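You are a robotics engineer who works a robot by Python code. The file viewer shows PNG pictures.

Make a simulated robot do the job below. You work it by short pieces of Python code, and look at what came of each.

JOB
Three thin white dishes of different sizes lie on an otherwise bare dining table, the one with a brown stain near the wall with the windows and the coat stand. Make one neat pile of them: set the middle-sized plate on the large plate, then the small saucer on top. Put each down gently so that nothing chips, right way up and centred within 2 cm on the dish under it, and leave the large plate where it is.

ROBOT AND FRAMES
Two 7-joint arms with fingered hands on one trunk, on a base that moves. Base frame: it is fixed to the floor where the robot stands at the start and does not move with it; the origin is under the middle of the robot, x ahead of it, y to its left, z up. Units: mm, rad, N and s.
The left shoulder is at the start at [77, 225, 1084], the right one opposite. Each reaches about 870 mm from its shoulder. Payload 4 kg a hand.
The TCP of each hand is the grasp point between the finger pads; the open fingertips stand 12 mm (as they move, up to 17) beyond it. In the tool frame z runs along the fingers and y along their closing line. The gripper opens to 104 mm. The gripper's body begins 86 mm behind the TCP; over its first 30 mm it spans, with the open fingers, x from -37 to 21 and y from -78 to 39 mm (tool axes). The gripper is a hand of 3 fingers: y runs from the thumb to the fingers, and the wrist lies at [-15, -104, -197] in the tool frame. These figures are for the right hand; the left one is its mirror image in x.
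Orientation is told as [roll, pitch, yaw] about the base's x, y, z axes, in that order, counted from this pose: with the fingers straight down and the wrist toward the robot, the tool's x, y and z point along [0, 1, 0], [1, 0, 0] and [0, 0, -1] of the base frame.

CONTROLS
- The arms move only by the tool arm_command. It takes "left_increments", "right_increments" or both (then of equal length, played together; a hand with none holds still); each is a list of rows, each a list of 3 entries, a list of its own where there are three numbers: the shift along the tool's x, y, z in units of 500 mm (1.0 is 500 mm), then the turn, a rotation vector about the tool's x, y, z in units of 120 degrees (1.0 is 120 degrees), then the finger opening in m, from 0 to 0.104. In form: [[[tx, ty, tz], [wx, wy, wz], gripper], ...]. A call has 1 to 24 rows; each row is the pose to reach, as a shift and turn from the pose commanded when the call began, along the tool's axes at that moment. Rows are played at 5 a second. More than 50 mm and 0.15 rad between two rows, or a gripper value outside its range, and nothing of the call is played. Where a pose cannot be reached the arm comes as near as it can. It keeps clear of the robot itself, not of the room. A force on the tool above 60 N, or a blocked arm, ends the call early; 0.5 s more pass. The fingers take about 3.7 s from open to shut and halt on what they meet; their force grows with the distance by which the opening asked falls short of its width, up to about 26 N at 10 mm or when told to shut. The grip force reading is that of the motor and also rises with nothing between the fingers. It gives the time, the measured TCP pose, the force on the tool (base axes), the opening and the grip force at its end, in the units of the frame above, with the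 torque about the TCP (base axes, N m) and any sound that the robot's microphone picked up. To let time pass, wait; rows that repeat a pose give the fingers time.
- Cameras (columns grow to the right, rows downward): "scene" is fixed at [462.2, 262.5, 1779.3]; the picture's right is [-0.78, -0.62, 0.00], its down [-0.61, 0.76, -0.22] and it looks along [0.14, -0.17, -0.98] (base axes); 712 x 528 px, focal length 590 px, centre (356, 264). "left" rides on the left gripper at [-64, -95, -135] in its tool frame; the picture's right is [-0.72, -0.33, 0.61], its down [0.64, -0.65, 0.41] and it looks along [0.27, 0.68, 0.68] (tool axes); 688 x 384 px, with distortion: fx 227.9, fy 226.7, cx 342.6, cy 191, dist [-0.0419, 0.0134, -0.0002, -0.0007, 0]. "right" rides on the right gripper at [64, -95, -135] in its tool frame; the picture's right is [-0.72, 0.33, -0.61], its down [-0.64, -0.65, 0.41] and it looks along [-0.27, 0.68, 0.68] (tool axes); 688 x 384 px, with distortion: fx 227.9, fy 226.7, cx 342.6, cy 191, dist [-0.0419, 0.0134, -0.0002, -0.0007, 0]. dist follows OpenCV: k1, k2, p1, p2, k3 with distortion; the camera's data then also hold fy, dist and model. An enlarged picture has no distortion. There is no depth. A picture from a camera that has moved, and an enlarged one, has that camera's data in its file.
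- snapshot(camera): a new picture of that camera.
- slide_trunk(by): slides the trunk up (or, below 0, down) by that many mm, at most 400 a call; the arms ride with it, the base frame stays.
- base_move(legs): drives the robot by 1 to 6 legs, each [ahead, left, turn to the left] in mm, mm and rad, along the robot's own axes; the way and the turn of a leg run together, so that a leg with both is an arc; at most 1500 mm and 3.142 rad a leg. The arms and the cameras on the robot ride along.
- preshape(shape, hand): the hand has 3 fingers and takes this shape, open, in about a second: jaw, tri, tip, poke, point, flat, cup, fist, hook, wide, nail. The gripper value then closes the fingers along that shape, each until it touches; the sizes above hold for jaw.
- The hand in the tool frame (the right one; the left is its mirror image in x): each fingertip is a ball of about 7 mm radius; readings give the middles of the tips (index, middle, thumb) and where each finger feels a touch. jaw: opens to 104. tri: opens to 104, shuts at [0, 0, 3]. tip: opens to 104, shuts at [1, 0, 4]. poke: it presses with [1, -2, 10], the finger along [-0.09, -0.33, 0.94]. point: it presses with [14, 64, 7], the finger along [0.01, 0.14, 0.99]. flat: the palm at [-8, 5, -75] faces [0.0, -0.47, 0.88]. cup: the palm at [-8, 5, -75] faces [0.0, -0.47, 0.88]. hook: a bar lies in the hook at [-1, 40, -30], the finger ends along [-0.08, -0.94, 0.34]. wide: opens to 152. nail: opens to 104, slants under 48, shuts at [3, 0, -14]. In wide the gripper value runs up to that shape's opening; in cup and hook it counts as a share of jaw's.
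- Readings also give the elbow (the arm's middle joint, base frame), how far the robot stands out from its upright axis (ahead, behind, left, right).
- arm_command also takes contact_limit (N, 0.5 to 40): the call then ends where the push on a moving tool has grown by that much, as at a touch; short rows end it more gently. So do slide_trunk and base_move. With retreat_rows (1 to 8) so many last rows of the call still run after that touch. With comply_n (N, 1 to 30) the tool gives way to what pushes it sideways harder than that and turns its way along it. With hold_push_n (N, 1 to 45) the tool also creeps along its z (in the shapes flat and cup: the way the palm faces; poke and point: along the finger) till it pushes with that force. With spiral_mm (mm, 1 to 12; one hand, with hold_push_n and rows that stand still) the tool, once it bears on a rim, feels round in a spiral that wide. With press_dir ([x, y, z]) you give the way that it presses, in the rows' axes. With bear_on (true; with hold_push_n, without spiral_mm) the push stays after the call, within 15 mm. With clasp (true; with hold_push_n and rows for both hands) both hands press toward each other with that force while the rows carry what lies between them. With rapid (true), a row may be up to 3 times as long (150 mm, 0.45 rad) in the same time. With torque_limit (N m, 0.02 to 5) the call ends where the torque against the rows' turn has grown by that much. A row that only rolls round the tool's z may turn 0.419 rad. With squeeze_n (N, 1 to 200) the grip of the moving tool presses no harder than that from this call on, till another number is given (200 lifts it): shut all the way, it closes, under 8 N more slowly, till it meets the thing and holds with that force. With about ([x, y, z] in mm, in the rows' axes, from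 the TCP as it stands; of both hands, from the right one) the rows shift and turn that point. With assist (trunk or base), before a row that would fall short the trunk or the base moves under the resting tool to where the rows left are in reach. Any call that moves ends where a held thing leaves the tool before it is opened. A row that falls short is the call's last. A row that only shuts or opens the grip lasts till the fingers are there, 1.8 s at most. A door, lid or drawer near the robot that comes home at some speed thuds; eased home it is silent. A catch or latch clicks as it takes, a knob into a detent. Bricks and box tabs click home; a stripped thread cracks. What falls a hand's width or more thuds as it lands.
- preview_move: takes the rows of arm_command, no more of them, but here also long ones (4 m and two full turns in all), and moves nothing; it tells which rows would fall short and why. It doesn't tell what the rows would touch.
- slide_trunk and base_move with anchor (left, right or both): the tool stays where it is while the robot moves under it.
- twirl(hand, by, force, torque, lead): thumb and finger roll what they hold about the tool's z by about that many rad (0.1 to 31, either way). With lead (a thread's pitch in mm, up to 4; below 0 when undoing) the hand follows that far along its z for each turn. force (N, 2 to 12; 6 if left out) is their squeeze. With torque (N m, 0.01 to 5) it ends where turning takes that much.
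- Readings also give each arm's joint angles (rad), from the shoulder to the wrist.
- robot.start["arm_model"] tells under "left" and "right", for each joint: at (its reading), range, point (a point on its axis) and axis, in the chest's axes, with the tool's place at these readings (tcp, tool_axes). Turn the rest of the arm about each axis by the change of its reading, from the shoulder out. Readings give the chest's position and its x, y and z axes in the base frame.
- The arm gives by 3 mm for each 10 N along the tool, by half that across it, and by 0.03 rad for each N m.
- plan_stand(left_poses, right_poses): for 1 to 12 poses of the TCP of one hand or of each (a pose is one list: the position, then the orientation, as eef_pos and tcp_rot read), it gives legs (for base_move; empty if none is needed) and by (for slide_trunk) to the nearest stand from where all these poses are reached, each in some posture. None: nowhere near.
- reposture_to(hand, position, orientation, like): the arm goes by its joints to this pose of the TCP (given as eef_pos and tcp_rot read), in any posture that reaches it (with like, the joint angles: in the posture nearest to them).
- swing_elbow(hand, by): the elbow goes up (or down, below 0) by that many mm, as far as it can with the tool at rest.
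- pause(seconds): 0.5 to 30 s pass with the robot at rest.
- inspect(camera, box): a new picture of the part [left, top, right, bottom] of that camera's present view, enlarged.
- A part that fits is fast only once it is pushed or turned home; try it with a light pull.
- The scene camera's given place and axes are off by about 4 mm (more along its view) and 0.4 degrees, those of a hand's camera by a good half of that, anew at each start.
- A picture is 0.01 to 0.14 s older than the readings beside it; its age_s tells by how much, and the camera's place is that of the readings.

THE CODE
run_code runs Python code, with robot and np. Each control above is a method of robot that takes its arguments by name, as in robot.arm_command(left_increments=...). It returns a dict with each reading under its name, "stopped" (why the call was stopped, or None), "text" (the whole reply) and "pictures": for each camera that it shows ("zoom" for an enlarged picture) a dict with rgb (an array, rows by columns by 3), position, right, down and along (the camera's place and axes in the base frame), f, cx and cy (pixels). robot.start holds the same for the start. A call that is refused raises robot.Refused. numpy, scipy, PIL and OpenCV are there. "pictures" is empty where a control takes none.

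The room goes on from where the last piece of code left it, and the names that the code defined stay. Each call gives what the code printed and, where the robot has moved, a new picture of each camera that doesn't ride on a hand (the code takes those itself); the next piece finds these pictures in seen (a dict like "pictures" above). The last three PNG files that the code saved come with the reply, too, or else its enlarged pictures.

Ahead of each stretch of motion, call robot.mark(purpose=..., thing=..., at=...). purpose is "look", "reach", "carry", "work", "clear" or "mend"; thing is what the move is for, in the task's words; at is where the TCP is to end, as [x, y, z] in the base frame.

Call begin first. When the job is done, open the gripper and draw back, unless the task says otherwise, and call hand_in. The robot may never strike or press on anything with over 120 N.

Request:
begin()

```text
The code runs in /workdir/runs/start0.
time: 0.0
left_eef_pos: [420.4, 318.4, 1000.4]
left_tcp_rot: [-0.001, 0.001, -0.002]
left_ft_force: [-0.1, -0.7, 0.4]
left_torque: [0.01, -0.02, 0.0]
left_finger_gap: 103.7
left_finger_force: 0.0
left_shape: jaw
left_fingertips: [[-5.4, 58.5, 2.2], [10.0, 58.7, 4.2], [0.2, -60.1, 1.3]]
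left_joint angles: [0.356, 1.059, 0.36, 2.414, 1.199, -1.962, 0.689]
left_elbow: [183.7, 500.8, 957.0]
right_eef_pos: [501.0, -107.9, 960.4]
right_tcp_rot: [-0.002, 0.002, 0.0]
right_ft_force: [0.3, 0.7, 0.6]
right_torque: [0.0, -0.03, -0.01]
right_finger_gap: 103.5
right_finger_force: 0.1
right_shape: jaw
right_fingertips: [[5.9, 57.9, 3.1], [-10.5, 58.6, 4.3], [0.6, -59.1, 1.5]]
right_joint angles: [0.916, 0.707, -0.496, 2.248, 0.775, -2.012, 1.087]
right_elbow: [338.9, -380.8, 971.1]
trunk travel left (down, up): [-498.0, 442.0]
robot x, y, heading: [0.9, -2.3, -0.005]
stands out: [578.0, 331.0, 584.0, 455.0]
chest position: [1.8, 0.7, 1083.0]
chest axes: [[1.0, 0.0, -0.0022], [0.0, 1.0, -0.0008], [0.0022, 0.0008, 1.0]]
at 0 s; pictures: scene
```

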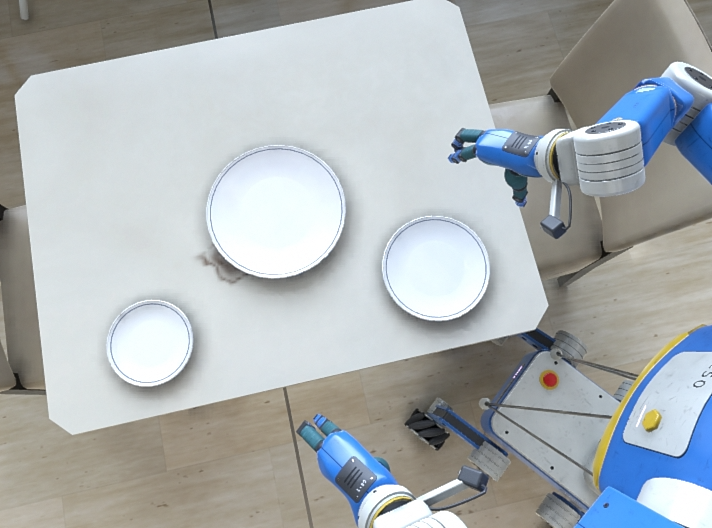

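```python
import json
from PIL import Image
s=robot.start
for k,v in s.items():
    if k not in ('pictures','text'): print(k,v)
for k,p in s['pictures'].items():
    print(k,{a:b for a,b in p.items() if a!='rgb'})
P0={}
for c in ['scene','left','right']:
    r=robot.snapshot(camera=c)
    P0[c]=r['pictures'][c]
    print(c,{a:b for a,b in P0[c].items() if a!='rgb'})
    Image.fromarray(P0[c]['rgb']).resize((P0[c]['rgb'].shape[1]*2,P0[c]['rgb'].shape[0]*2),Image.LANCZOS).save(f'{c}0.png')
```

```text
stopped None
time 0.0
left_eef_pos [420.4, 318.4, 1000.4]
left_tcp_rot [-0.001, 0.001, -0.002]
left_ft_force [-0.1, -0.7, 0.4]
left_torque [0.01, -0.02, 0.0]
left_finger_gap 103.7
left_finger_force 0.0
left_shape jaw
left_fingertips [[-5.4, 58.5, 2.2], [10.0, 58.7, 4.2], [0.2, -60.1, 1.3]]
left_joint angles [0.356, 1.059, 0.36, 2.414, 1.199, -1.962, 0.689]
left_elbow [183.7, 500.8, 957.0]
right_eef_pos [501.0, -107.9, 960.4]
right_tcp_rot [-0.002, 0.002, 0.0]
right_ft_force [0.3, 0.7, 0.6]
right_torque [0.0, -0.03, -0.01]
right_finger_gap 103.5
right_finger_force 0.1
right_shape jaw
right_fingertips [[5.9, 57.9, 3.1], [-10.5, 58.6, 4.3], [0.6, -59.1, 1.5]]
right_joint angles [0.916, 0.707, -0.496, 2.248, 0.775, -2.012, 1.087]
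right_elbow [338.9, -380.8, 971.1]
trunk travel left (down, up) [-498.0, 442.0]
robot x, y, heading [0.9, -2.3, -0.005]
stands out [578.0, 331.0, 584.0, 455.0]
chest position [1.8, 0.7, 1083.0]
chest axes [[1.0, 0.0, -0.0022], [0.0, 1.0, -0.0008], [0.0022, 0.0008, 1.0]]
arm_model {'left': {'at': [0.35622, 1.05994, 0.35884, 2.41344, 1.19956, -1.96227, 0.68941], 'range': [[-1.15192, 2.96706], [-0.40143, 2.56563], [-2.56563, 2.56563], [0.03491, 2.51327], [-2.86234, 2.86234], [-2.00713, 2.00713], [-3.00197, 3.00197]], 'point': [[67.6, 154.1, 1.1], [74.8, 223.7, 2.5], [99.2, 306.2, -40.2], [179.8, 501.0, -121.5], [237.2, 459.7, -41.6], [310.6, 331.6, 118.2], [343.9, 331.6, 74.4]], 'axis': [[0.0006, -0.9551, -0.2963], [0.9365, -0.1033, 0.3351], [-0.2538, -0.8592, 0.4442], [0.5555, -0.5054, -0.6603], [-0.3375, 0.5886, -0.7346], [-0.5067, -0.7713, -0.3852], [-0.6046, -0.0007, 0.7966]], 'slides': [False, False, False, False, False, False, False], 'tcp': [415.7, 316.7, -78.7], 'tool_axes': [[0.0, 1.0, 0.0009], [1.0, 0.0, 0.0034], [0.0034, 0.0009, -1.0]]}, 'right': {'at': [0.91717, 0.70686, -0.49602, 2.24729, 0.7744, -2.01306, 1.08664], 'range': [[-1.15192, 2.96706], [-0.40143, 2.56563], [-2.56563, 2.56563], [0.03491, 2.51327], [-2.86234, 2.86234], [-2.00713, 2.00713], [-3.00197, 3.00197]], 'point': [[67.6, -155.9, 0.9], [84.0, -223.5, 8.6], [154.1, -275.6, -31.3], [338.1, -379.5, -111.4], [375.8, -299.3, -52.0], [392.4, -125.3, 77.6], [425.6, -125.2, 33.8]], 'axis': [[-0.0006, -0.9556, 0.2947], [-0.6065, -0.234, -0.7599], [0.7299, -0.5428, -0.4154], [0.0113, -0.5981, 0.8013], [0.076, 0.7996, 0.5957], [0.7053, -0.4654, 0.5347], [0.6045, 0.0009, -0.7966]], 'slides': [False, False, False, False, False, False, False], 'tcp': [497.4, -110.0, -119.3], 'tool_axes': [[-0.0006, 1.0, 0.0006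], [1.0, 0.0006, 0.0033], [0.0033, 0.0006, -1.0]]}}
scene {'position': array([ 462.2,  262.5, 1779.3]), 'right': array([-0.7817, -0.6236,  0.    ]), 'down': array([-0.6087,  0.7629, -0.2179]), 'along': array([ 0.1359, -0.1703, -0.976 ]), 'f': 589.5, 'cx': 356.0, 'cy': 264.0, 'age_s': 0.071}
right {'position': array([ 406.4,  -44. , 1094.8]), 'right': array([ 0.3261, -0.7189,  0.6138]), 'down': array([-0.6536, -0.6407, -0.403 ]), 'along': array([ 0.683 , -0.2697, -0.6788]), 'f': 227.9, 'cx': 342.6, 'cy': 191.0, 'fy': 226.7, 'dist': array([-0.0419,  0.0134, -0.0002, -0.0007,  0.    ]), 'model': 'radial', 'age_s': 0.068}
left {'position': array([ 326.5,  255.3, 1135.9]), 'right': array([-0.3273, -0.7191, -0.613 ]), 'down': array([-0.6519,  0.6414, -0.4044]), 'along': array([ 0.6841,  0.2672, -0.6787]), 'f': 227.9, 'cx': 342.6, 'cy': 191.0, 'fy': 226.7, 'dist': array([-0.0419,  0.0134, -0.0002, -0.0007,  0.    ]), 'model': 'radial', 'age_s': 0.083}
scene {'position': array([ 462.2,  262.5, 1779.3]), 'right': array([-0.7817, -0.6236,  0.    ]), 'down': array([-0.6087,  0.7629, -0.2179]), 'along': array([ 0.1359, -0.1703, -0.976 ]), 'f': 589.5, 'cx': 356.0, 'cy': 264.0, 'age_s': 0.071}
left {'position': array([ 326.5,  255.3, 1135.9]), 'right': array([-0.3273, -0.7191, -0.613 ]), 'down': array([-0.6519,  0.6414, -0.4044]), 'along': array([ 0.6841,  0.2672, -0.6787]), 'f': 227.9, 'cx': 342.6, 'cy': 191.0, 'fy': 226.7, 'dist': array([-0.0419,  0.0134, -0.0002, -0.0007,  0.    ]), 'model': 'radial', 'age_s': 0.083}
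right {'position': array([ 406.4,  -44. , 1094.8]), 'right': array([ 0.3261, -0.7189,  0.6138]), 'down': array([-0.6536, -0.6407, -0.403 ]), 'along': array([ 0.683 , -0.2697, -0.6788]), 'f': 227.9, 'cx': 342.6, 'cy': 191.0, 'fy': 226.7, 'dist': array([-0.0419,  0.0134, -0.0002, -0.0007,  0.    ]), 'model': 'radial', 'age_s': 0.068}
at 0 s; pictures: scene0.png, left0.png, right0.png
```

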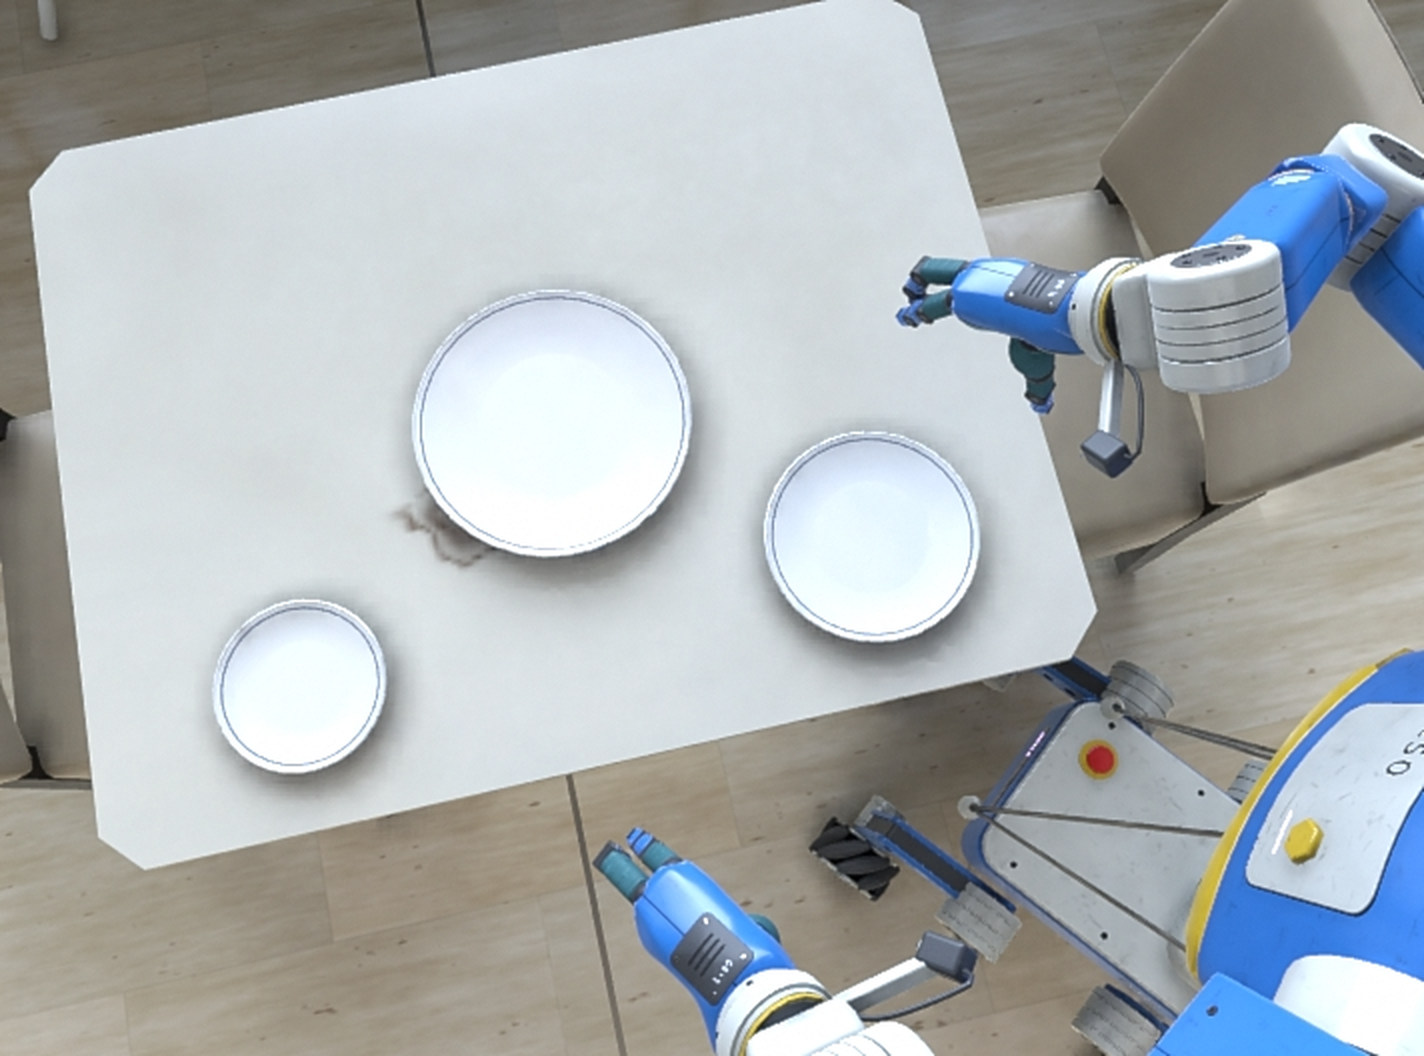

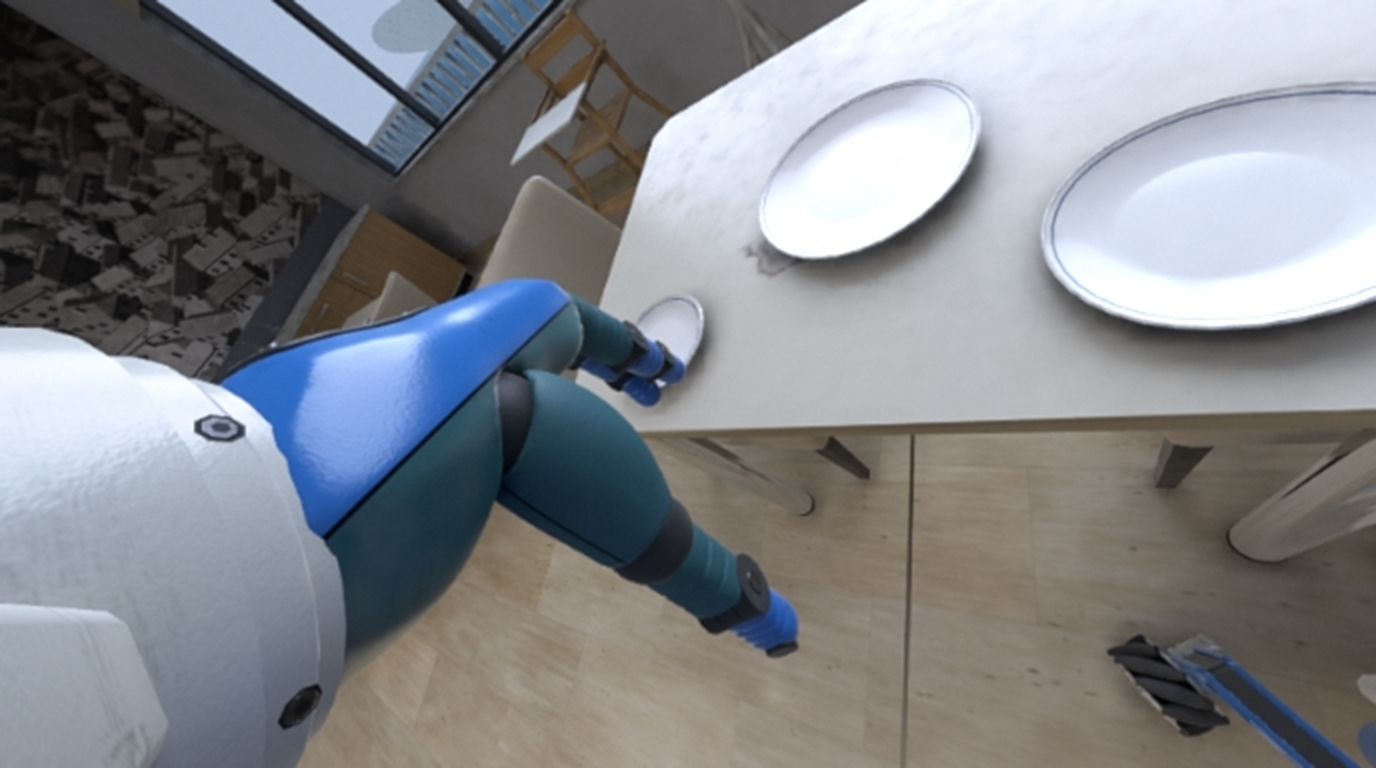

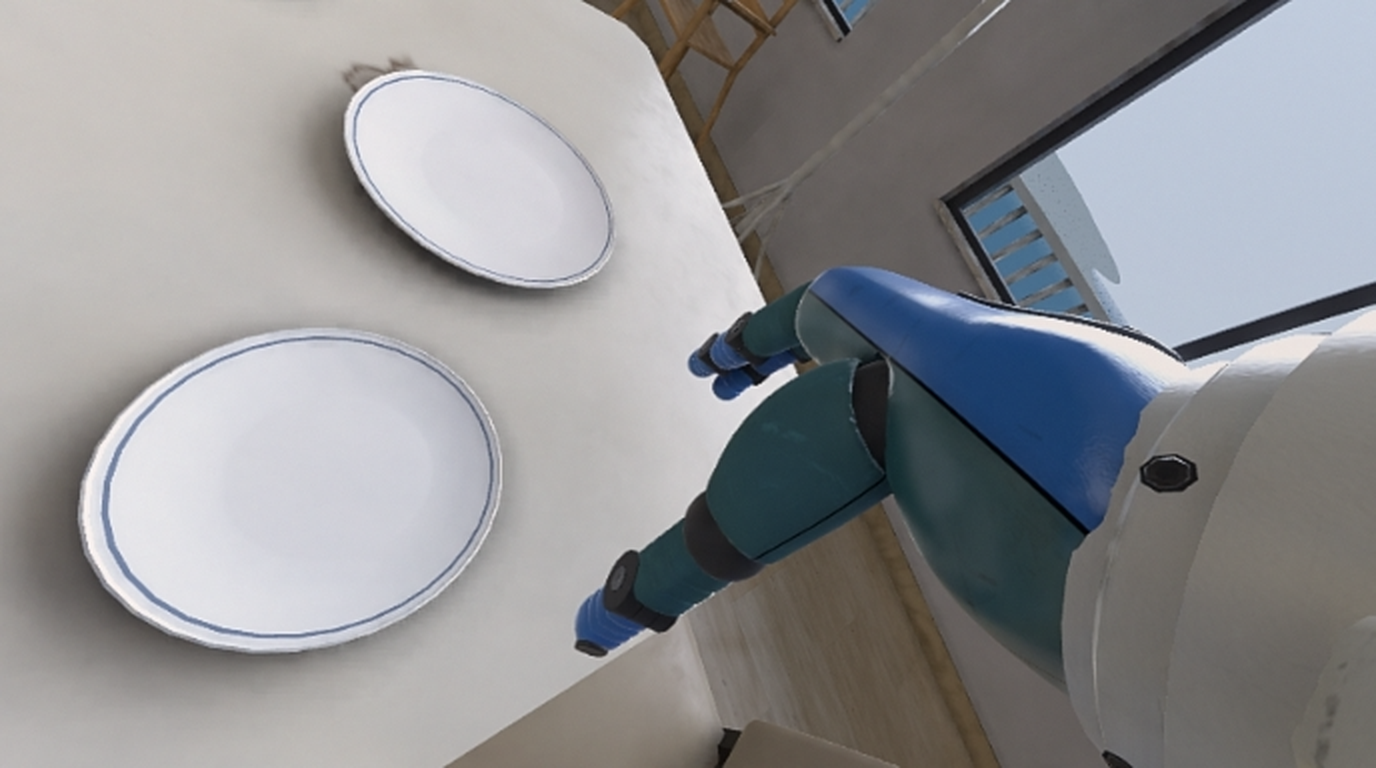

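```python
Z={}
def zoom(cam,box,name):
    r=robot.inspect(camera=cam,box=box)
    p=r['pictures']['zoom']; Z[name]=p
    Image.fromarray(p['rgb']).save(name+'.png')
    print(name,p['rgb'].shape,{a:b for a,b in p.items() if a!='rgb'})
    return p
zoom('scene',[366,200,506,340],'s_mid')
zoom('left',[500,20,688,190],'l_mid')
zoom('right',[20,140,270,350],'r_mid')
```

```text
s_mid (528, 712, 3) {'position': array([ 462.2,  262.5, 1779.3]), 'right': array([-0.7817, -0.6236,  0.    ]), 'down': array([-0.6087,  0.7629, -0.2179]), 'along': array([ 0.1359, -0.1703, -0.976 ]), 'f': 2223.2, 'cx': 54.3, 'cy': 241.4, 'age_s': 0.071}
l_mid (382, 688, 3) {'position': array([ 326.5,  255.3, 1135.9]), 'right': array([-0.3273, -0.7191, -0.613 ]), 'down': array([-0.6519,  0.6414, -0.4044]), 'along': array([ 0.6841,  0.2672, -0.6787]), 'f': 493.0, 'cx': -103.3, 'cy': 384.1, 'age_s': 0.083}
r_mid (382, 688, 3) {'position': array([ 406.4,  -44. , 1094.8]), 'right': array([ 0.3261, -0.7189,  0.6138]), 'down': array([-0.6536, -0.6407, -0.403 ]), 'along': array([ 0.683 , -0.2697, -0.6788]), 'f': 400.5, 'cx': 642.7, 'cy': 92.1, 'age_s': 0.068}
at 0 s; pictures: s_mid.png, l_mid.png, r_mid.png
```

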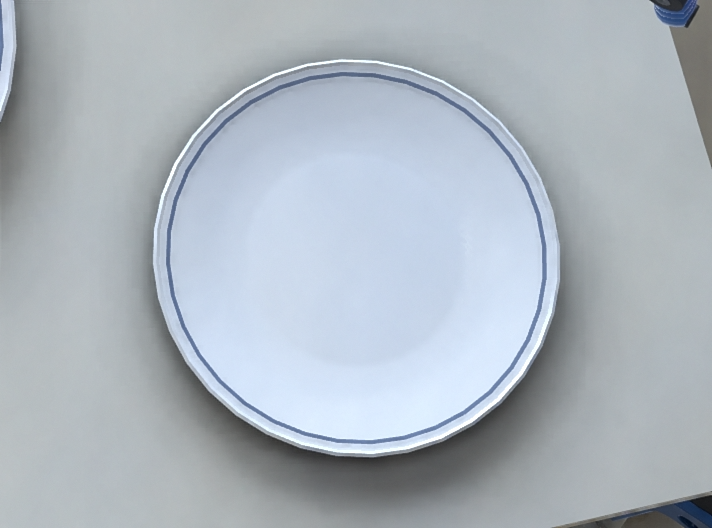

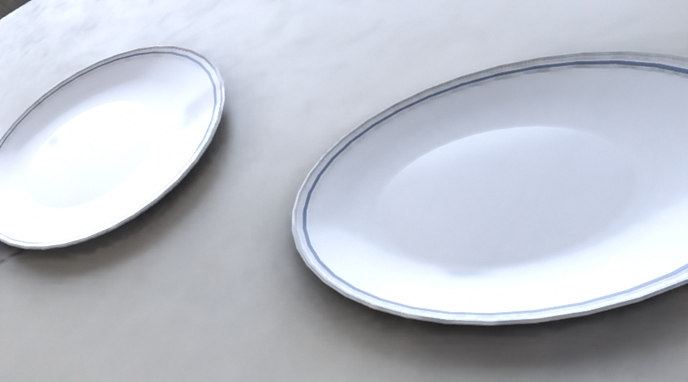

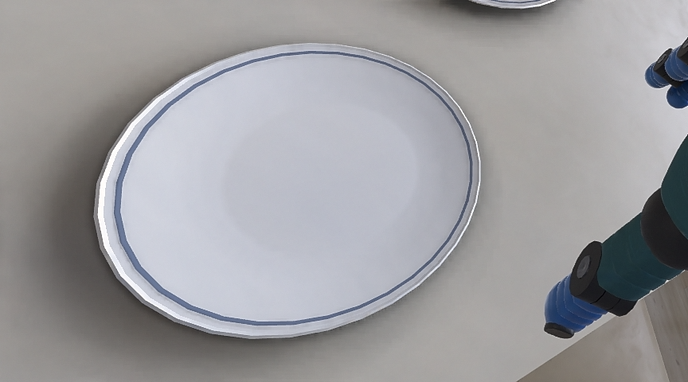

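```python
zoom('scene',[190,130,360,295],'s_big')
zoom('scene',[95,290,205,400],'s_small')
zoom('left',[290,130,380,220],'l_small')
```

```text
s_big (528, 712, 3) {'position': array([ 462.2,  262.5, 1779.3]), 'right': array([-0.7817, -0.6236,  0.    ]), 'down': array([-0.6087,  0.7629, -0.2179]), 'along': array([ 0.1359, -0.1703, -0.976 ]), 'f': 1886.3, 'cx': 615.2, 'cy': 428.8, 'age_s': 0.071}
s_small (528, 712, 3) {'position': array([ 462.2,  262.5, 1779.3]), 'right': array([-0.7817, -0.6236,  0.    ]), 'down': array([-0.6087,  0.7629, -0.2179]), 'along': array([ 0.1359, -0.1703, -0.976 ]), 'f': 2829.5, 'cx': 1344.8, 'cy': -124.8, 'age_s': 0.071}
l_small (382, 688, 3) {'position': array([ 326.5,  255.3, 1135.9]), 'right': array([-0.3273, -0.7191, -0.613 ]), 'down': array([-0.6519,  0.6414, -0.4044]), 'along': array([ 0.6841,  0.2672, -0.6787]), 'f': 958.9, 'cx': 376.0, 'cy': 259.3, 'age_s': 0.083}
at 0 s; pictures: s_big.png, s_small.png, l_small.png
```

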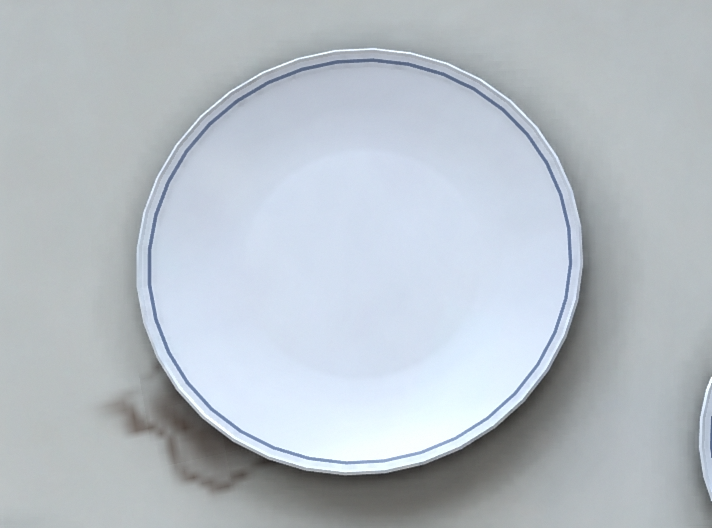

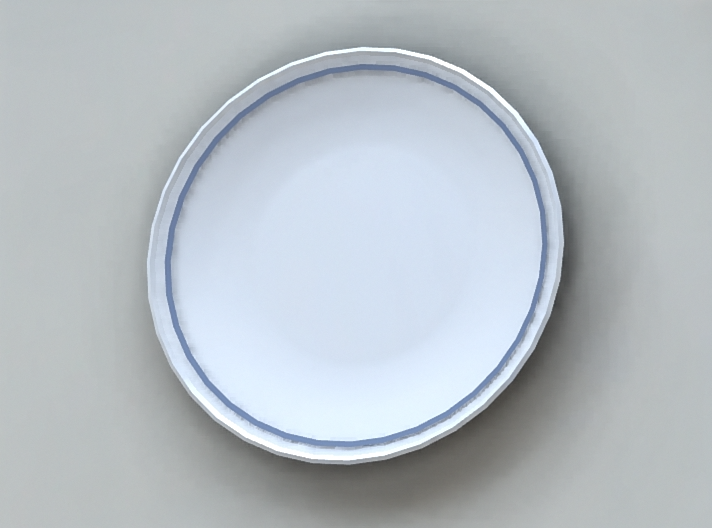

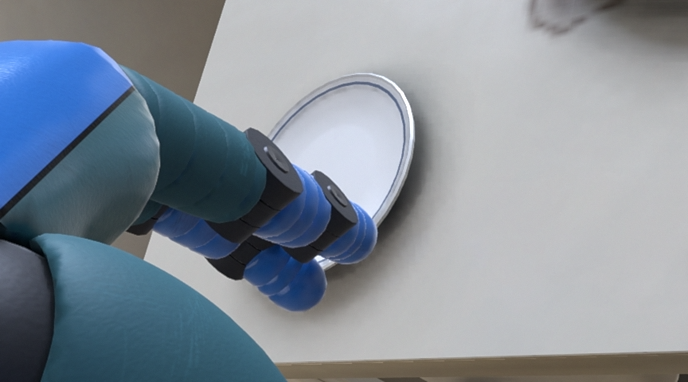

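```python
zoom('left',[360,30,500,150],'l_big')
zoom('right',[160,15,320,155],'r_big')
zoom('scene',[185,235,265,295],'s_stain')
```

```text
l_big (382, 688, 3) {'position': array([ 326.5,  255.3, 1135.9]), 'right': array([-0.3273, -0.7191, -0.613 ]), 'down': array([-0.6519,  0.6414, -0.4044]), 'along': array([ 0.6841,  0.2672, -0.6787]), 'f': 694.3, 'cx': 70.0, 'cy': 508.0, 'age_s': 0.083}
r_big (382, 688, 3) {'position': array([ 406.4,  -44. , 1094.8]), 'right': array([ 0.3261, -0.7189,  0.6138]), 'down': array([-0.6536, -0.6407, -0.403 ]), 'along': array([ 0.683 , -0.2697, -0.6788]), 'f': 595.8, 'cx': 619.3, 'cy': 476.9, 'age_s': 0.068}
s_stain (528, 712, 3) {'position': array([ 462.2,  262.5, 1779.3]), 'right': array([-0.7817, -0.6236,  0.    ]), 'down': array([-0.6087,  0.7629, -0.2179]), 'along': array([ 0.1359, -0.1703, -0.976 ]), 'f': 5187.4, 'cx': 1508.8, 'cy': 255.2, 'age_s': 0.071}
at 0 s; pictures: l_big.png, r_big.png, s_stain.png
```

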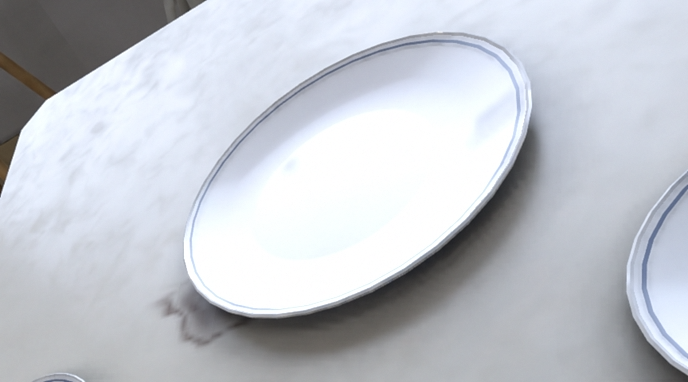

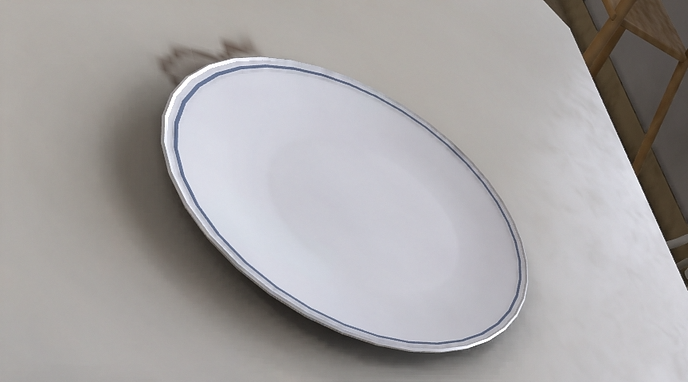

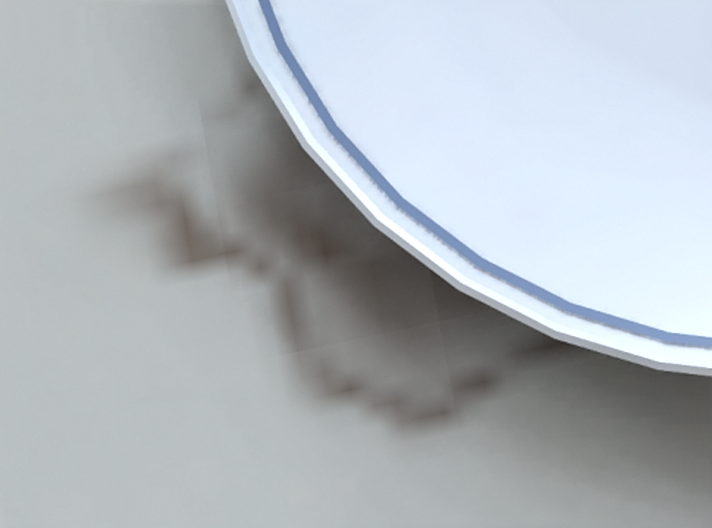

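```python
import cv2
from scipy.optimize import least_squares
from scipy.ndimage import map_coordinates, gaussian_filter
from scipy.spatial.transform import Rotation as Rot
def ray(p,u,v):
    u=np.atleast_1d(np.array(u,float)); v=np.atleast_1d(np.array(v,float))
    if 'dist' in p:
        K=np.array([[p['f'],0,p['cx']],[0,p['fy'],p['cy']],[0,0,1]])
        q=cv2.undistortPoints(np.stack([u,v],1)[:,None,:],K,np.array(p['dist']))[:,0,:]
        x,y=q[:,0],q[:,1]
    else:
        x=(u-p['cx'])/p['f']; y=(v-p['cy'])/p['f']
    d=x[:,None]*p['right']+y[:,None]*p['down']+p['along']
    return d/np.linalg.norm(d,axis=1)[:,None]
def onz(p,u,v,z):
    d=ray(p,u,v); t=(z-p['position'][2])/d[:,2]
    return p['position']+t[:,None]*d
def proj(p,X):
    X=np.atleast_2d(X)-p['position']
    zc=X@p['along']; x=X@p['right']/zc; y=X@p['down']/zc
    if 'dist' in p:
        k1,k2,p1,p2,k3=p['dist']; r2=x*x+y*y; g=1+k1*r2+k2*r2*r2+k3*r2**3
        x,y=x*g+2*p1*x*y+p2*(r2+2*x*x), y*g+p1*(r2+2*y*y)+2*p2*x*y
        return np.stack([p['cx']+p['f']*x,p['cy']+p['fy']*y],1)
    return np.stack([p['cx']+p['f']*x,p['cy']+p['f']*y],1)
def tri(obs):
    A=np.zeros((3,3)); b=np.zeros(3)
    for p,u,v in obs:
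        d=ray(p,u,v)[0]; M=np.eye(3)-np.outer(d,d); A+=M; b+=M@p['position']
    X=np.linalg.solve(A,b)
    return X,[np.round(proj(p,X)[0]-[u,v],1) for p,u,v in obs]
# rough rim points
rough={'s_mid':[(153,260),(355,59),(560,260),(360,457),(215,113),(500,402)],
'r_mid':[(94,212),(318,42),(481,170),(260,338),(150,100),(410,287)],
'l_mid':[(292,222),(605,52),(480,324),(375,120),(680,290),(340,290)],
's_big':[(136,265),(365,48),(583,255),(350,475),(205,110),(515,407)],
'l_big':[(183,260),(450,32),(533,100),(255,318),(300,82),(430,248)],
'r_big':[(162,125),(250,57),(528,275),(425,352),(420,115),(250,279)],
's_small':[(147,275),(370,47),(564,240),(345,464),(215,113),(495,402)],
'l_small':[(360,73),(415,125),(273,130),(310,92),(385,212),(405,172)]}
def ellpts(e,n=180,s=1):
    (cx,cy),(a,b),an=e; t=np.linspace(0,2*np.pi,n,endpoint=False); an=np.radians(an)
    x=a/2*np.cos(t)*s; y=b/2*np.sin(t)*s
    return np.stack([cx+x*np.cos(an)-y*np.sin(an),cy+x*np.sin(an)+y*np.cos(an)],1)
def fitc(data,x0):
    def res(x):
        o=[]
        for p,pts in data:
            W=onz(p,pts[:,0],pts[:,1],x[2]); o.append(np.hypot(W[:,0]-x[0],W[:,1]-x[1])-x[3])
        return np.concatenate(o)
    r=least_squares(res,x0,loss='soft_l1',f_scale=0.7)
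    return r.x,np.std(r.fun)
F={}
for n,x0 in [('mid',[480,0,780,90]),('big',[760,100,780,120]),('small',[780,420,780,70])]:
    F[n],sd=fitc([(Z[k],np.array(v,float)) for k,v in rough.items() if k.endswith(n)],x0)
    print(n,F[n].round(1),sd)
S,L,R=P0['scene'],P0['left'],P0['right']
print(tri([(S,15,95),(Z['l_big'],21,130)]))
print(tri([(S,31.5,75.5),(Z['l_big'],47,100)]))
print(tri([(S,31.5,75.5),(Z['l_big'],47,100),(Z['r_big'],568,27)]))
print('stain',tri([(Z['s_stain'],420,418),(Z['l_big'],200,342),(Z['r_big'],164,62)]))
print('stain',tri([(Z['s_stain'],188,256),(Z['l_big'],168,312),(Z['r_big'],226,43)]))
```

```text
mid [488.4   0.8 764.6  95.1] 1.4866685330317466
big [777.5  96.3 769.3 125.2] 2.0240242086148568
small [793.3 412.2 764.3  74.6] 1.3666314064935223
(array([1325.20010961,  228.20294545,  745.42651783]), [array([ 0.9, -0.8]), array([-1.2,  1.3])])
(array([1331.34287595,  178.32825817,  743.74799434]), [array([ 1.2, -1.1]), array([-1.7,  1.8])])
(array([1327.76698729,  178.37217901,  748.43292627]), [array([ 1.2, -1.3]), array([-3.1, -0.3]), array([-2. ,  1.7])])
stain (array([757.37001172, 244.57262333, 750.65556395]), [array([  1.1, -10.2]), array([-1. ,  0.4]), array([-3. , -0.3])])
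stain (array([815.63945877, 248.19536197, 750.02533177]), [array([ 6.2, -9.5]), array([-2.8,  0.6]), array([-1.7,  1.2])])
at 0 s; pictures: none, as the robot has not moved
```

```python
zoom('scene',[435,115,545,215],'s_rh')
zoom('right',[270,230,400,345],'r_thumb')
zoom('right',[335,125,425,210],'r_fing')
```

```text
s_rh (528, 712, 3) {'position': array([ 462.2,  262.5, 1779.3]), 'right': array([-0.7817, -0.6236,  0.    ]), 'down': array([-0.6087,  0.7629, -0.2179]), 'along': array([ 0.1359, -0.1703, -0.976 ]), 'f': 3112.4, 'cx': -351.5, 'cy': 786.7, 'age_s': 0.071}
r_thumb (382, 688, 3) {'position': array([ 406.4,  -44. , 1094.8]), 'right': array([ 0.3261, -0.7189,  0.6138]), 'down': array([-0.6536, -0.6407, -0.403 ]), 'along': array([ 0.683 , -0.2697, -0.6788]), 'f': 733.9, 'cx': 368.6, 'cy': -126.6, 'age_s': 0.068}
r_fing (382, 688, 3) {'position': array([ 406.4,  -44. , 1094.8]), 'right': array([ 0.3261, -0.7189,  0.6138]), 'down': array([-0.6536, -0.6407, -0.403 ]), 'along': array([ 0.683 , -0.2697, -0.6788]), 'f': 1010.7, 'cx': 176.3, 'cy': 296.9, 'age_s': 0.068}
at 0 s; pictures: s_rh.png, r_thumb.png, r_fing.png
```

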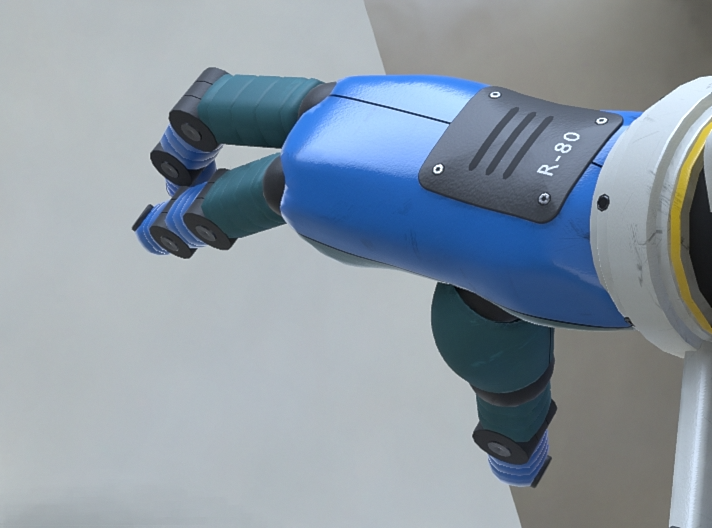

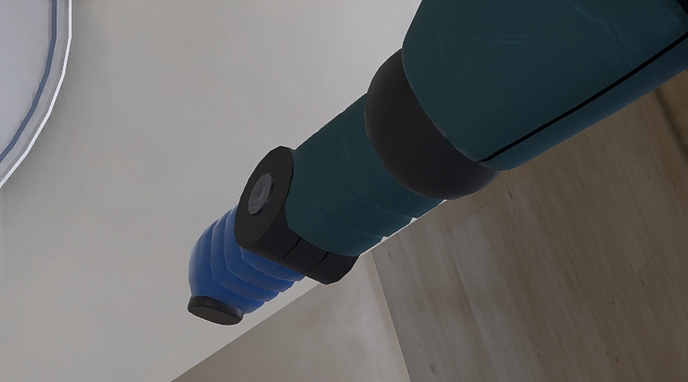

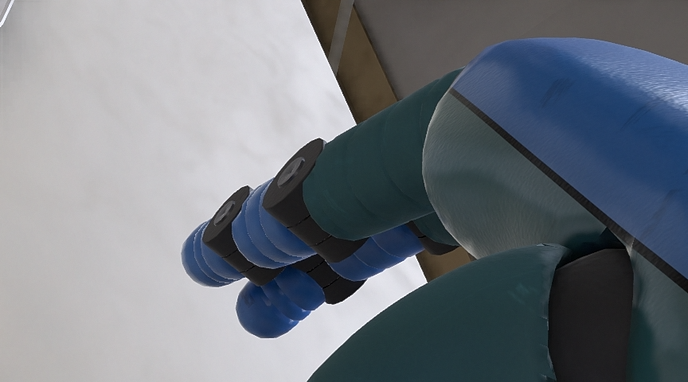

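```python
def circ(c,n=240):
    t=np.linspace(0,2*np.pi,n,endpoint=False)
    return np.stack([c[0]+c[3]*np.cos(t),c[1]+c[3]*np.sin(t),np.full(n,c[2])],1)
def samp(img,pts): return map_coordinates(img,[pts[:,1],pts[:,0]],order=1,mode='nearest')
def inside(p,q,m=3):
    h,w=p['rgb'].shape[:2]; return (q[:,0].min()>m)and(q[:,1].min()>m)and(q[:,0].max()<w-m)and(q[:,1].max()<h-m)
def ringpts(p,c,lo=-16,hi=3,thr=8):
    im=p['rgb'].astype(float); bl=gaussian_filter((im[...,2]-im[...,0])/(im[...,2]+im[...,0]+1)*300,0.7)
    out=[]
    for t in np.linspace(0,2*np.pi,180,endpoint=False):
        rr=c[3]+np.arange(lo,hi,0.1)
        q=proj(p,np.stack([c[0]+rr*np.cos(t),c[1]+rr*np.sin(t),np.full(len(rr),c[2])],1))
        if not inside(p,q): continue
        v=samp(bl,q); i=v.argmax(); base=np.median(v)
        if v[i]-base<thr or i<8 or i>len(v)-8 or v[i]>110: continue
        w=np.clip(v-(base+v[i])/2,0,None); w[np.abs(np.arange(len(v))-i)>25]=0
        out.append((q*w[:,None]).sum(0)/w.sum()+0.5)
    return np.array(out)
def clean(p,pts,c):
    for th in (3,1.5,0.9):
        W=onz(p,pts[:,0],pts[:,1],c[2])
        r=least_squares(lambda x:np.hypot(W[:,0]-x[0],W[:,1]-x[1])-x[2],[c[0],c[1],c[3]],loss='soft_l1',f_scale=0.5)
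        pts=pts[np.abs(r.fun)<th]
    return pts,r.x
RP={}
for k in rough:
    n=k.split('_')[1]; pts=ringpts(Z[k],F[n]); pts,x=clean(Z[k],pts,F[n]); RP[k]=pts; print(k,len(pts),x.round(1))
def corr(p,d):
    q=dict(p); M=Rot.from_rotvec(d[3:]*1e-3).as_matrix()
    q['position']=p['position']+d[:3]
    for a in ('right','down','along'): q[a]=M@p[a]
    return q
# table edge points
def edgepts(p,a,b,n=30,w=4):
    a=np.array(a,float);b=np.array(b,float); d=(b-a)/np.linalg.norm(b-a); nn=np.array([-d[1],d[0]])
    g=gaussian_filter(p['rgb'].astype(float)[...,2],0.6); o=[]
    for t in np.linspace(0,1,n):
        s=np.arange(-w,w,0.1); q=a+(b-a)*t+s[:,None]*nn; v=np.abs(np.gradient(samp(g,q))); v=gaussian_filter(v,3)
        o.append(q[v.argmax()]+0.5)
    return np.array(o)
E={'near':[('s',S,edgepts(S,(85,431),(480,341))),('l',L,edgepts(L,(335,215.5),(680,204.5),w=3))],
   'far':[('s',S,edgepts(S,(45,72),(395,3.5),w=3)),('l',L,edgepts(L,(338,57),(425,4.5),w=3)),('r',R,edgepts(R,(327,30),(378,143),w=3))],
   'right':[('s',S,edgepts(S,(462,15),(489,105))),('s',S,edgepts(S,(525,225),(546,297))),('r',R,edgepts(R,(228,380),(296,337),w=3))],
   'left':[('s',S,edgepts(S,(16,105),(48,410))),('l',L,edgepts(L,(324,75),(301,148),w=3))]}
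names=['mid','big','small']; en=list(E)
def line0(k):
    W=np.vstack([onz(p,q[:,0],q[:,1],748) for c,p,q in E[k] if c=='s'])[:,:2]; m=W.mean(0); n=np.linalg.svd(W-m)[2][1]
    return [np.arctan2(n[1],n[0]),n@m]
stain=[[('s',Z['s_stain'],420,418),('l',Z['l_big'],200,342),('r',Z['r_big'],164,62)],[('s',Z['s_stain'],188,256),('l',Z['l_big'],168,312),('r',Z['r_big'],226,43)]]
x0=np.concatenate([np.zeros(18)]+[F[n]-[0,0,2,6] for n in names]+[[748]]+[line0(k) for k in en])
def unpack(x): return dict(s=x[0:6],l=x[6:12],r=x[12:18]),{n:x[18+4*i:22+4*i] for i,n in enumerate(names)},x[30],{k:x[31+2*i:33+2*i] for i,k in enumerate(en)}
def res(x):
    D,C,zt,Ln=unpack(x); o=[]
    for k,pts in RP.items():
        c=C[k[2:]]; W=onz(corr(Z[k],D[k[0]]),pts[:,0],pts[:,1],c[2]); o.append((np.hypot(W[:,0]-c[0],W[:,1]-c[1])-c[3])/0.6)
    for k in en:
        for c,p,q in E[k]:
            W=onz(corr(p,D[c]),q[:,0],q[:,1],zt); o.append((W[:,0]*np.cos(Ln[k][0])+W[:,1]*np.sin(Ln[k][0])-Ln[k][1])/(8 if (c!='s' and k in('far','left')) else 2.5))
    for ob in stain:
        W=np.vstack([onz(corr(p,D[c]),u,v,zt) for c,p,u,v in ob])[:,:2]; o.append(((W-W.mean(0))/2).ravel())
    o.append(D['s']/np.array([3,3,5,5,5,5])); o.append(D['l']/np.array([1.7,1.7,1.7,3,3,3])); o.append(D['r']/np.array([1.7,1.7,1.7,3,3,3]))
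    return np.concatenate(o)
r=least_squares(res,x0,loss='soft_l1',f_scale=2)
D,C,zt,Ln=unpack(r.x); np.set_printoptions(suppress=True,precision=2,linewidth=150)
print(D,C,zt,Ln,np.std(r.fun)); print(np.sqrt(np.diag(np.linalg.inv(r.jac.T@r.jac)))[18:31])
for n in names:
    print(n,'rim',fitc([(corr(Z[k],D[k[0]]),np.array(v,float)+0.5) for k,v in rough.items() if k.endswith(n)],F[n]))
# contrast pictures of the wells
def stretch(p,lo,hi): return np.clip((gaussian_filter(p['rgb'].astype(float).mean(2),1)-lo)/(hi-lo)*255,0,255).astype(np.uint8)
Image.fromarray(stretch(Z['s_mid'],190,240)).save('a.png');Image.fromarray(stretch(Z['r_mid'],175,205)).save('b.png');Image.fromarray(stretch(Z['s_small'],200,245)).save('c.png')
```

```text
s_mid 180 [489.2   2.5  87.8]
r_mid 180 [487.8  -1.   88.9]
l_mid 130 [488.5   0.9  87.7]
s_big 180 [776.2  98.2 117.7]
l_big 133 [774.   95.7 117.1]
r_big 180 [778.8  94.5 119.3]
s_small 180 [793.1 413.3  67. ]
l_small 90 [792.5 409.2  66.6]
{'s': array([ 0.51, -0.73, -0.24, -2.5 ,  0.97, -4.77]), 'l': array([-1.77, -0.94,  1.6 , -1.3 , -2.52, -0.04]), 'r': array([ 1.55,  1.21, -1.56,  0.17,  2.23,  0.09])} {'mid': array([487.45,  -0.29, 767.35,  87.66]), 'big': array([774.18,  93.84, 771.56, 117.45]), 'small': array([792.39, 408.03, 766.36,  66.74])} 751.1725530595495 {'near': array([ -0.68, 236.82]), 'far': array([   2.46, -919.12]), 'right': array([  0.89, 127.02]), 'left': array([   0.89, 1005.14])} 0.19787373381001197
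[1.48 1.45 2.58 0.48 2.59 1.47 2.58 0.66 2.75 2.18 2.64 0.39 2.79]
mid rim (array([487.15,  -0.08, 768.13,  94.42]), np.float64(1.2312816139541596))
big rim (array([774.45,  93.61, 772.34, 124.79]), np.float64(1.117459162735347))
small rim (array([792.19, 407.85, 766.88,  73.8 ]), np.float64(0.656454780764458))
at 0 s; pictures: a.png, b.png, c.png
```

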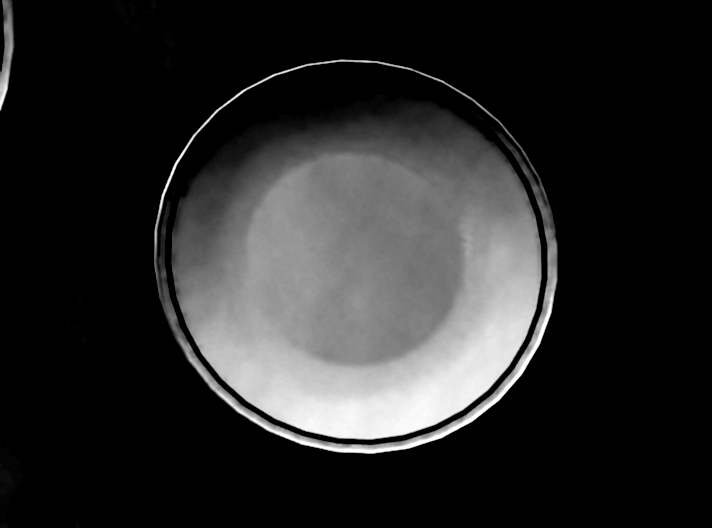

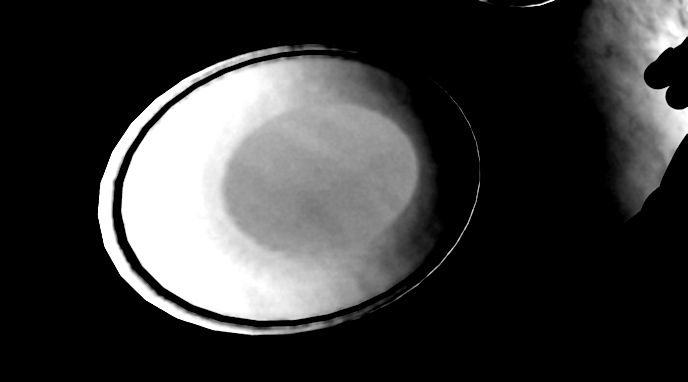

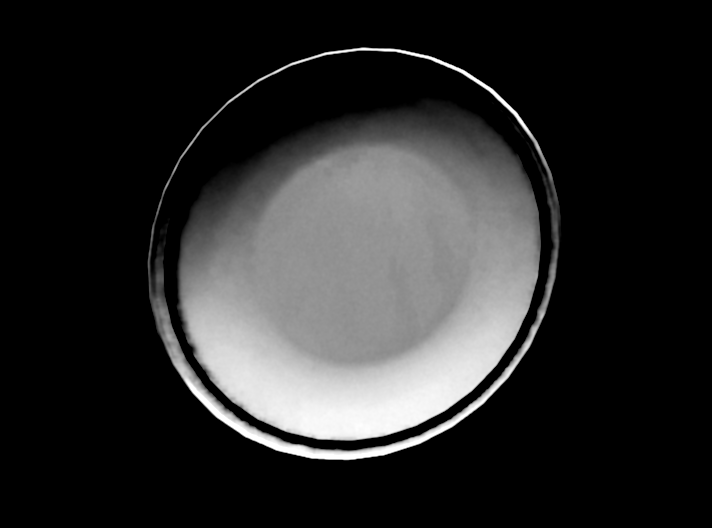

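```python
well={'s_mid':[(246,255),(350,153),(463,262),(360,365),(280,182),(432,335)],
'r_mid':[(224,185),(345,104),(417,165),(300,253),(262,125),(395,220)],
'l_mid':[(377,205),(540,126),(420,157),(470,134),(600,137)]}
print(fitc([(corr(Z[k],D[k[0]]),np.array(v,float)+.5) for k,v in well.items()],[487,0,755,50]))
def fitzr(p,pts,c):
    pts=np.array(pts,float)+.5
    def f(x):
        W=onz(p,pts[:,0],pts[:,1],x[0]); return np.hypot(W[:,0]-c[0],W[:,1]-c[1])-x[1]
    return least_squares(f,[755,50]).x
print(fitzr(corr(Z['s_small'],D['s']),[(254,255),(370,143),(471,245),(355,364),(290,174),(437,330)],C['small']))
print(fitzr(corr(Z['r_big'],D['r']),[(268,175),(320,140),(459,250),(405,284),(400,170),(320,252)],C['big']))
zoom('right',[30,225,80,285],'r_e1')
zoom('right',[215,205,265,265],'r_e2')
zoom('left',[510,100,580,170],'l_e1')
```

```text
(array([487.37,  -0.62, 758.3 ,  50.8 ]), np.float64(0.5208604157630559))
[760.46  39.28]
[761.69  64.43]
r_e1 (382, 688, 3) {'position': array([ 406.4,  -44. , 1094.8]), 'right': array([ 0.33, -0.72,  0.61]), 'down': array([-0.65, -0.64, -0.4 ]), 'along': array([ 0.68, -0.27, -0.68]), 'f': 1398.0, 'cx': 2160.0, 'cy': -216.7, 'age_s': 0.068}
r_e2 (382, 688, 3) {'position': array([ 406.4,  -44. , 1094.8]), 'right': array([ 0.33, -0.72,  0.61]), 'down': array([-0.65, -0.64, -0.4 ]), 'along': array([ 0.68, -0.27, -0.68]), 'f': 1419.2, 'cx': 989.5, 'cy': -88.2, 'age_s': 0.068}
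l_e1 (382, 688, 3) {'position': array([ 326.5,  255.3, 1135.9]), 'right': array([-0.33, -0.72, -0.61]), 'down': array([-0.65,  0.64, -0.4 ]), 'along': array([ 0.68,  0.27, -0.68]), 'f': 1192.3, 'cx': -746.5, 'cy': 494.6, 'age_s': 0.083}
at 0 s; pictures: r_e1.png, r_e2.png, l_e1.png
```

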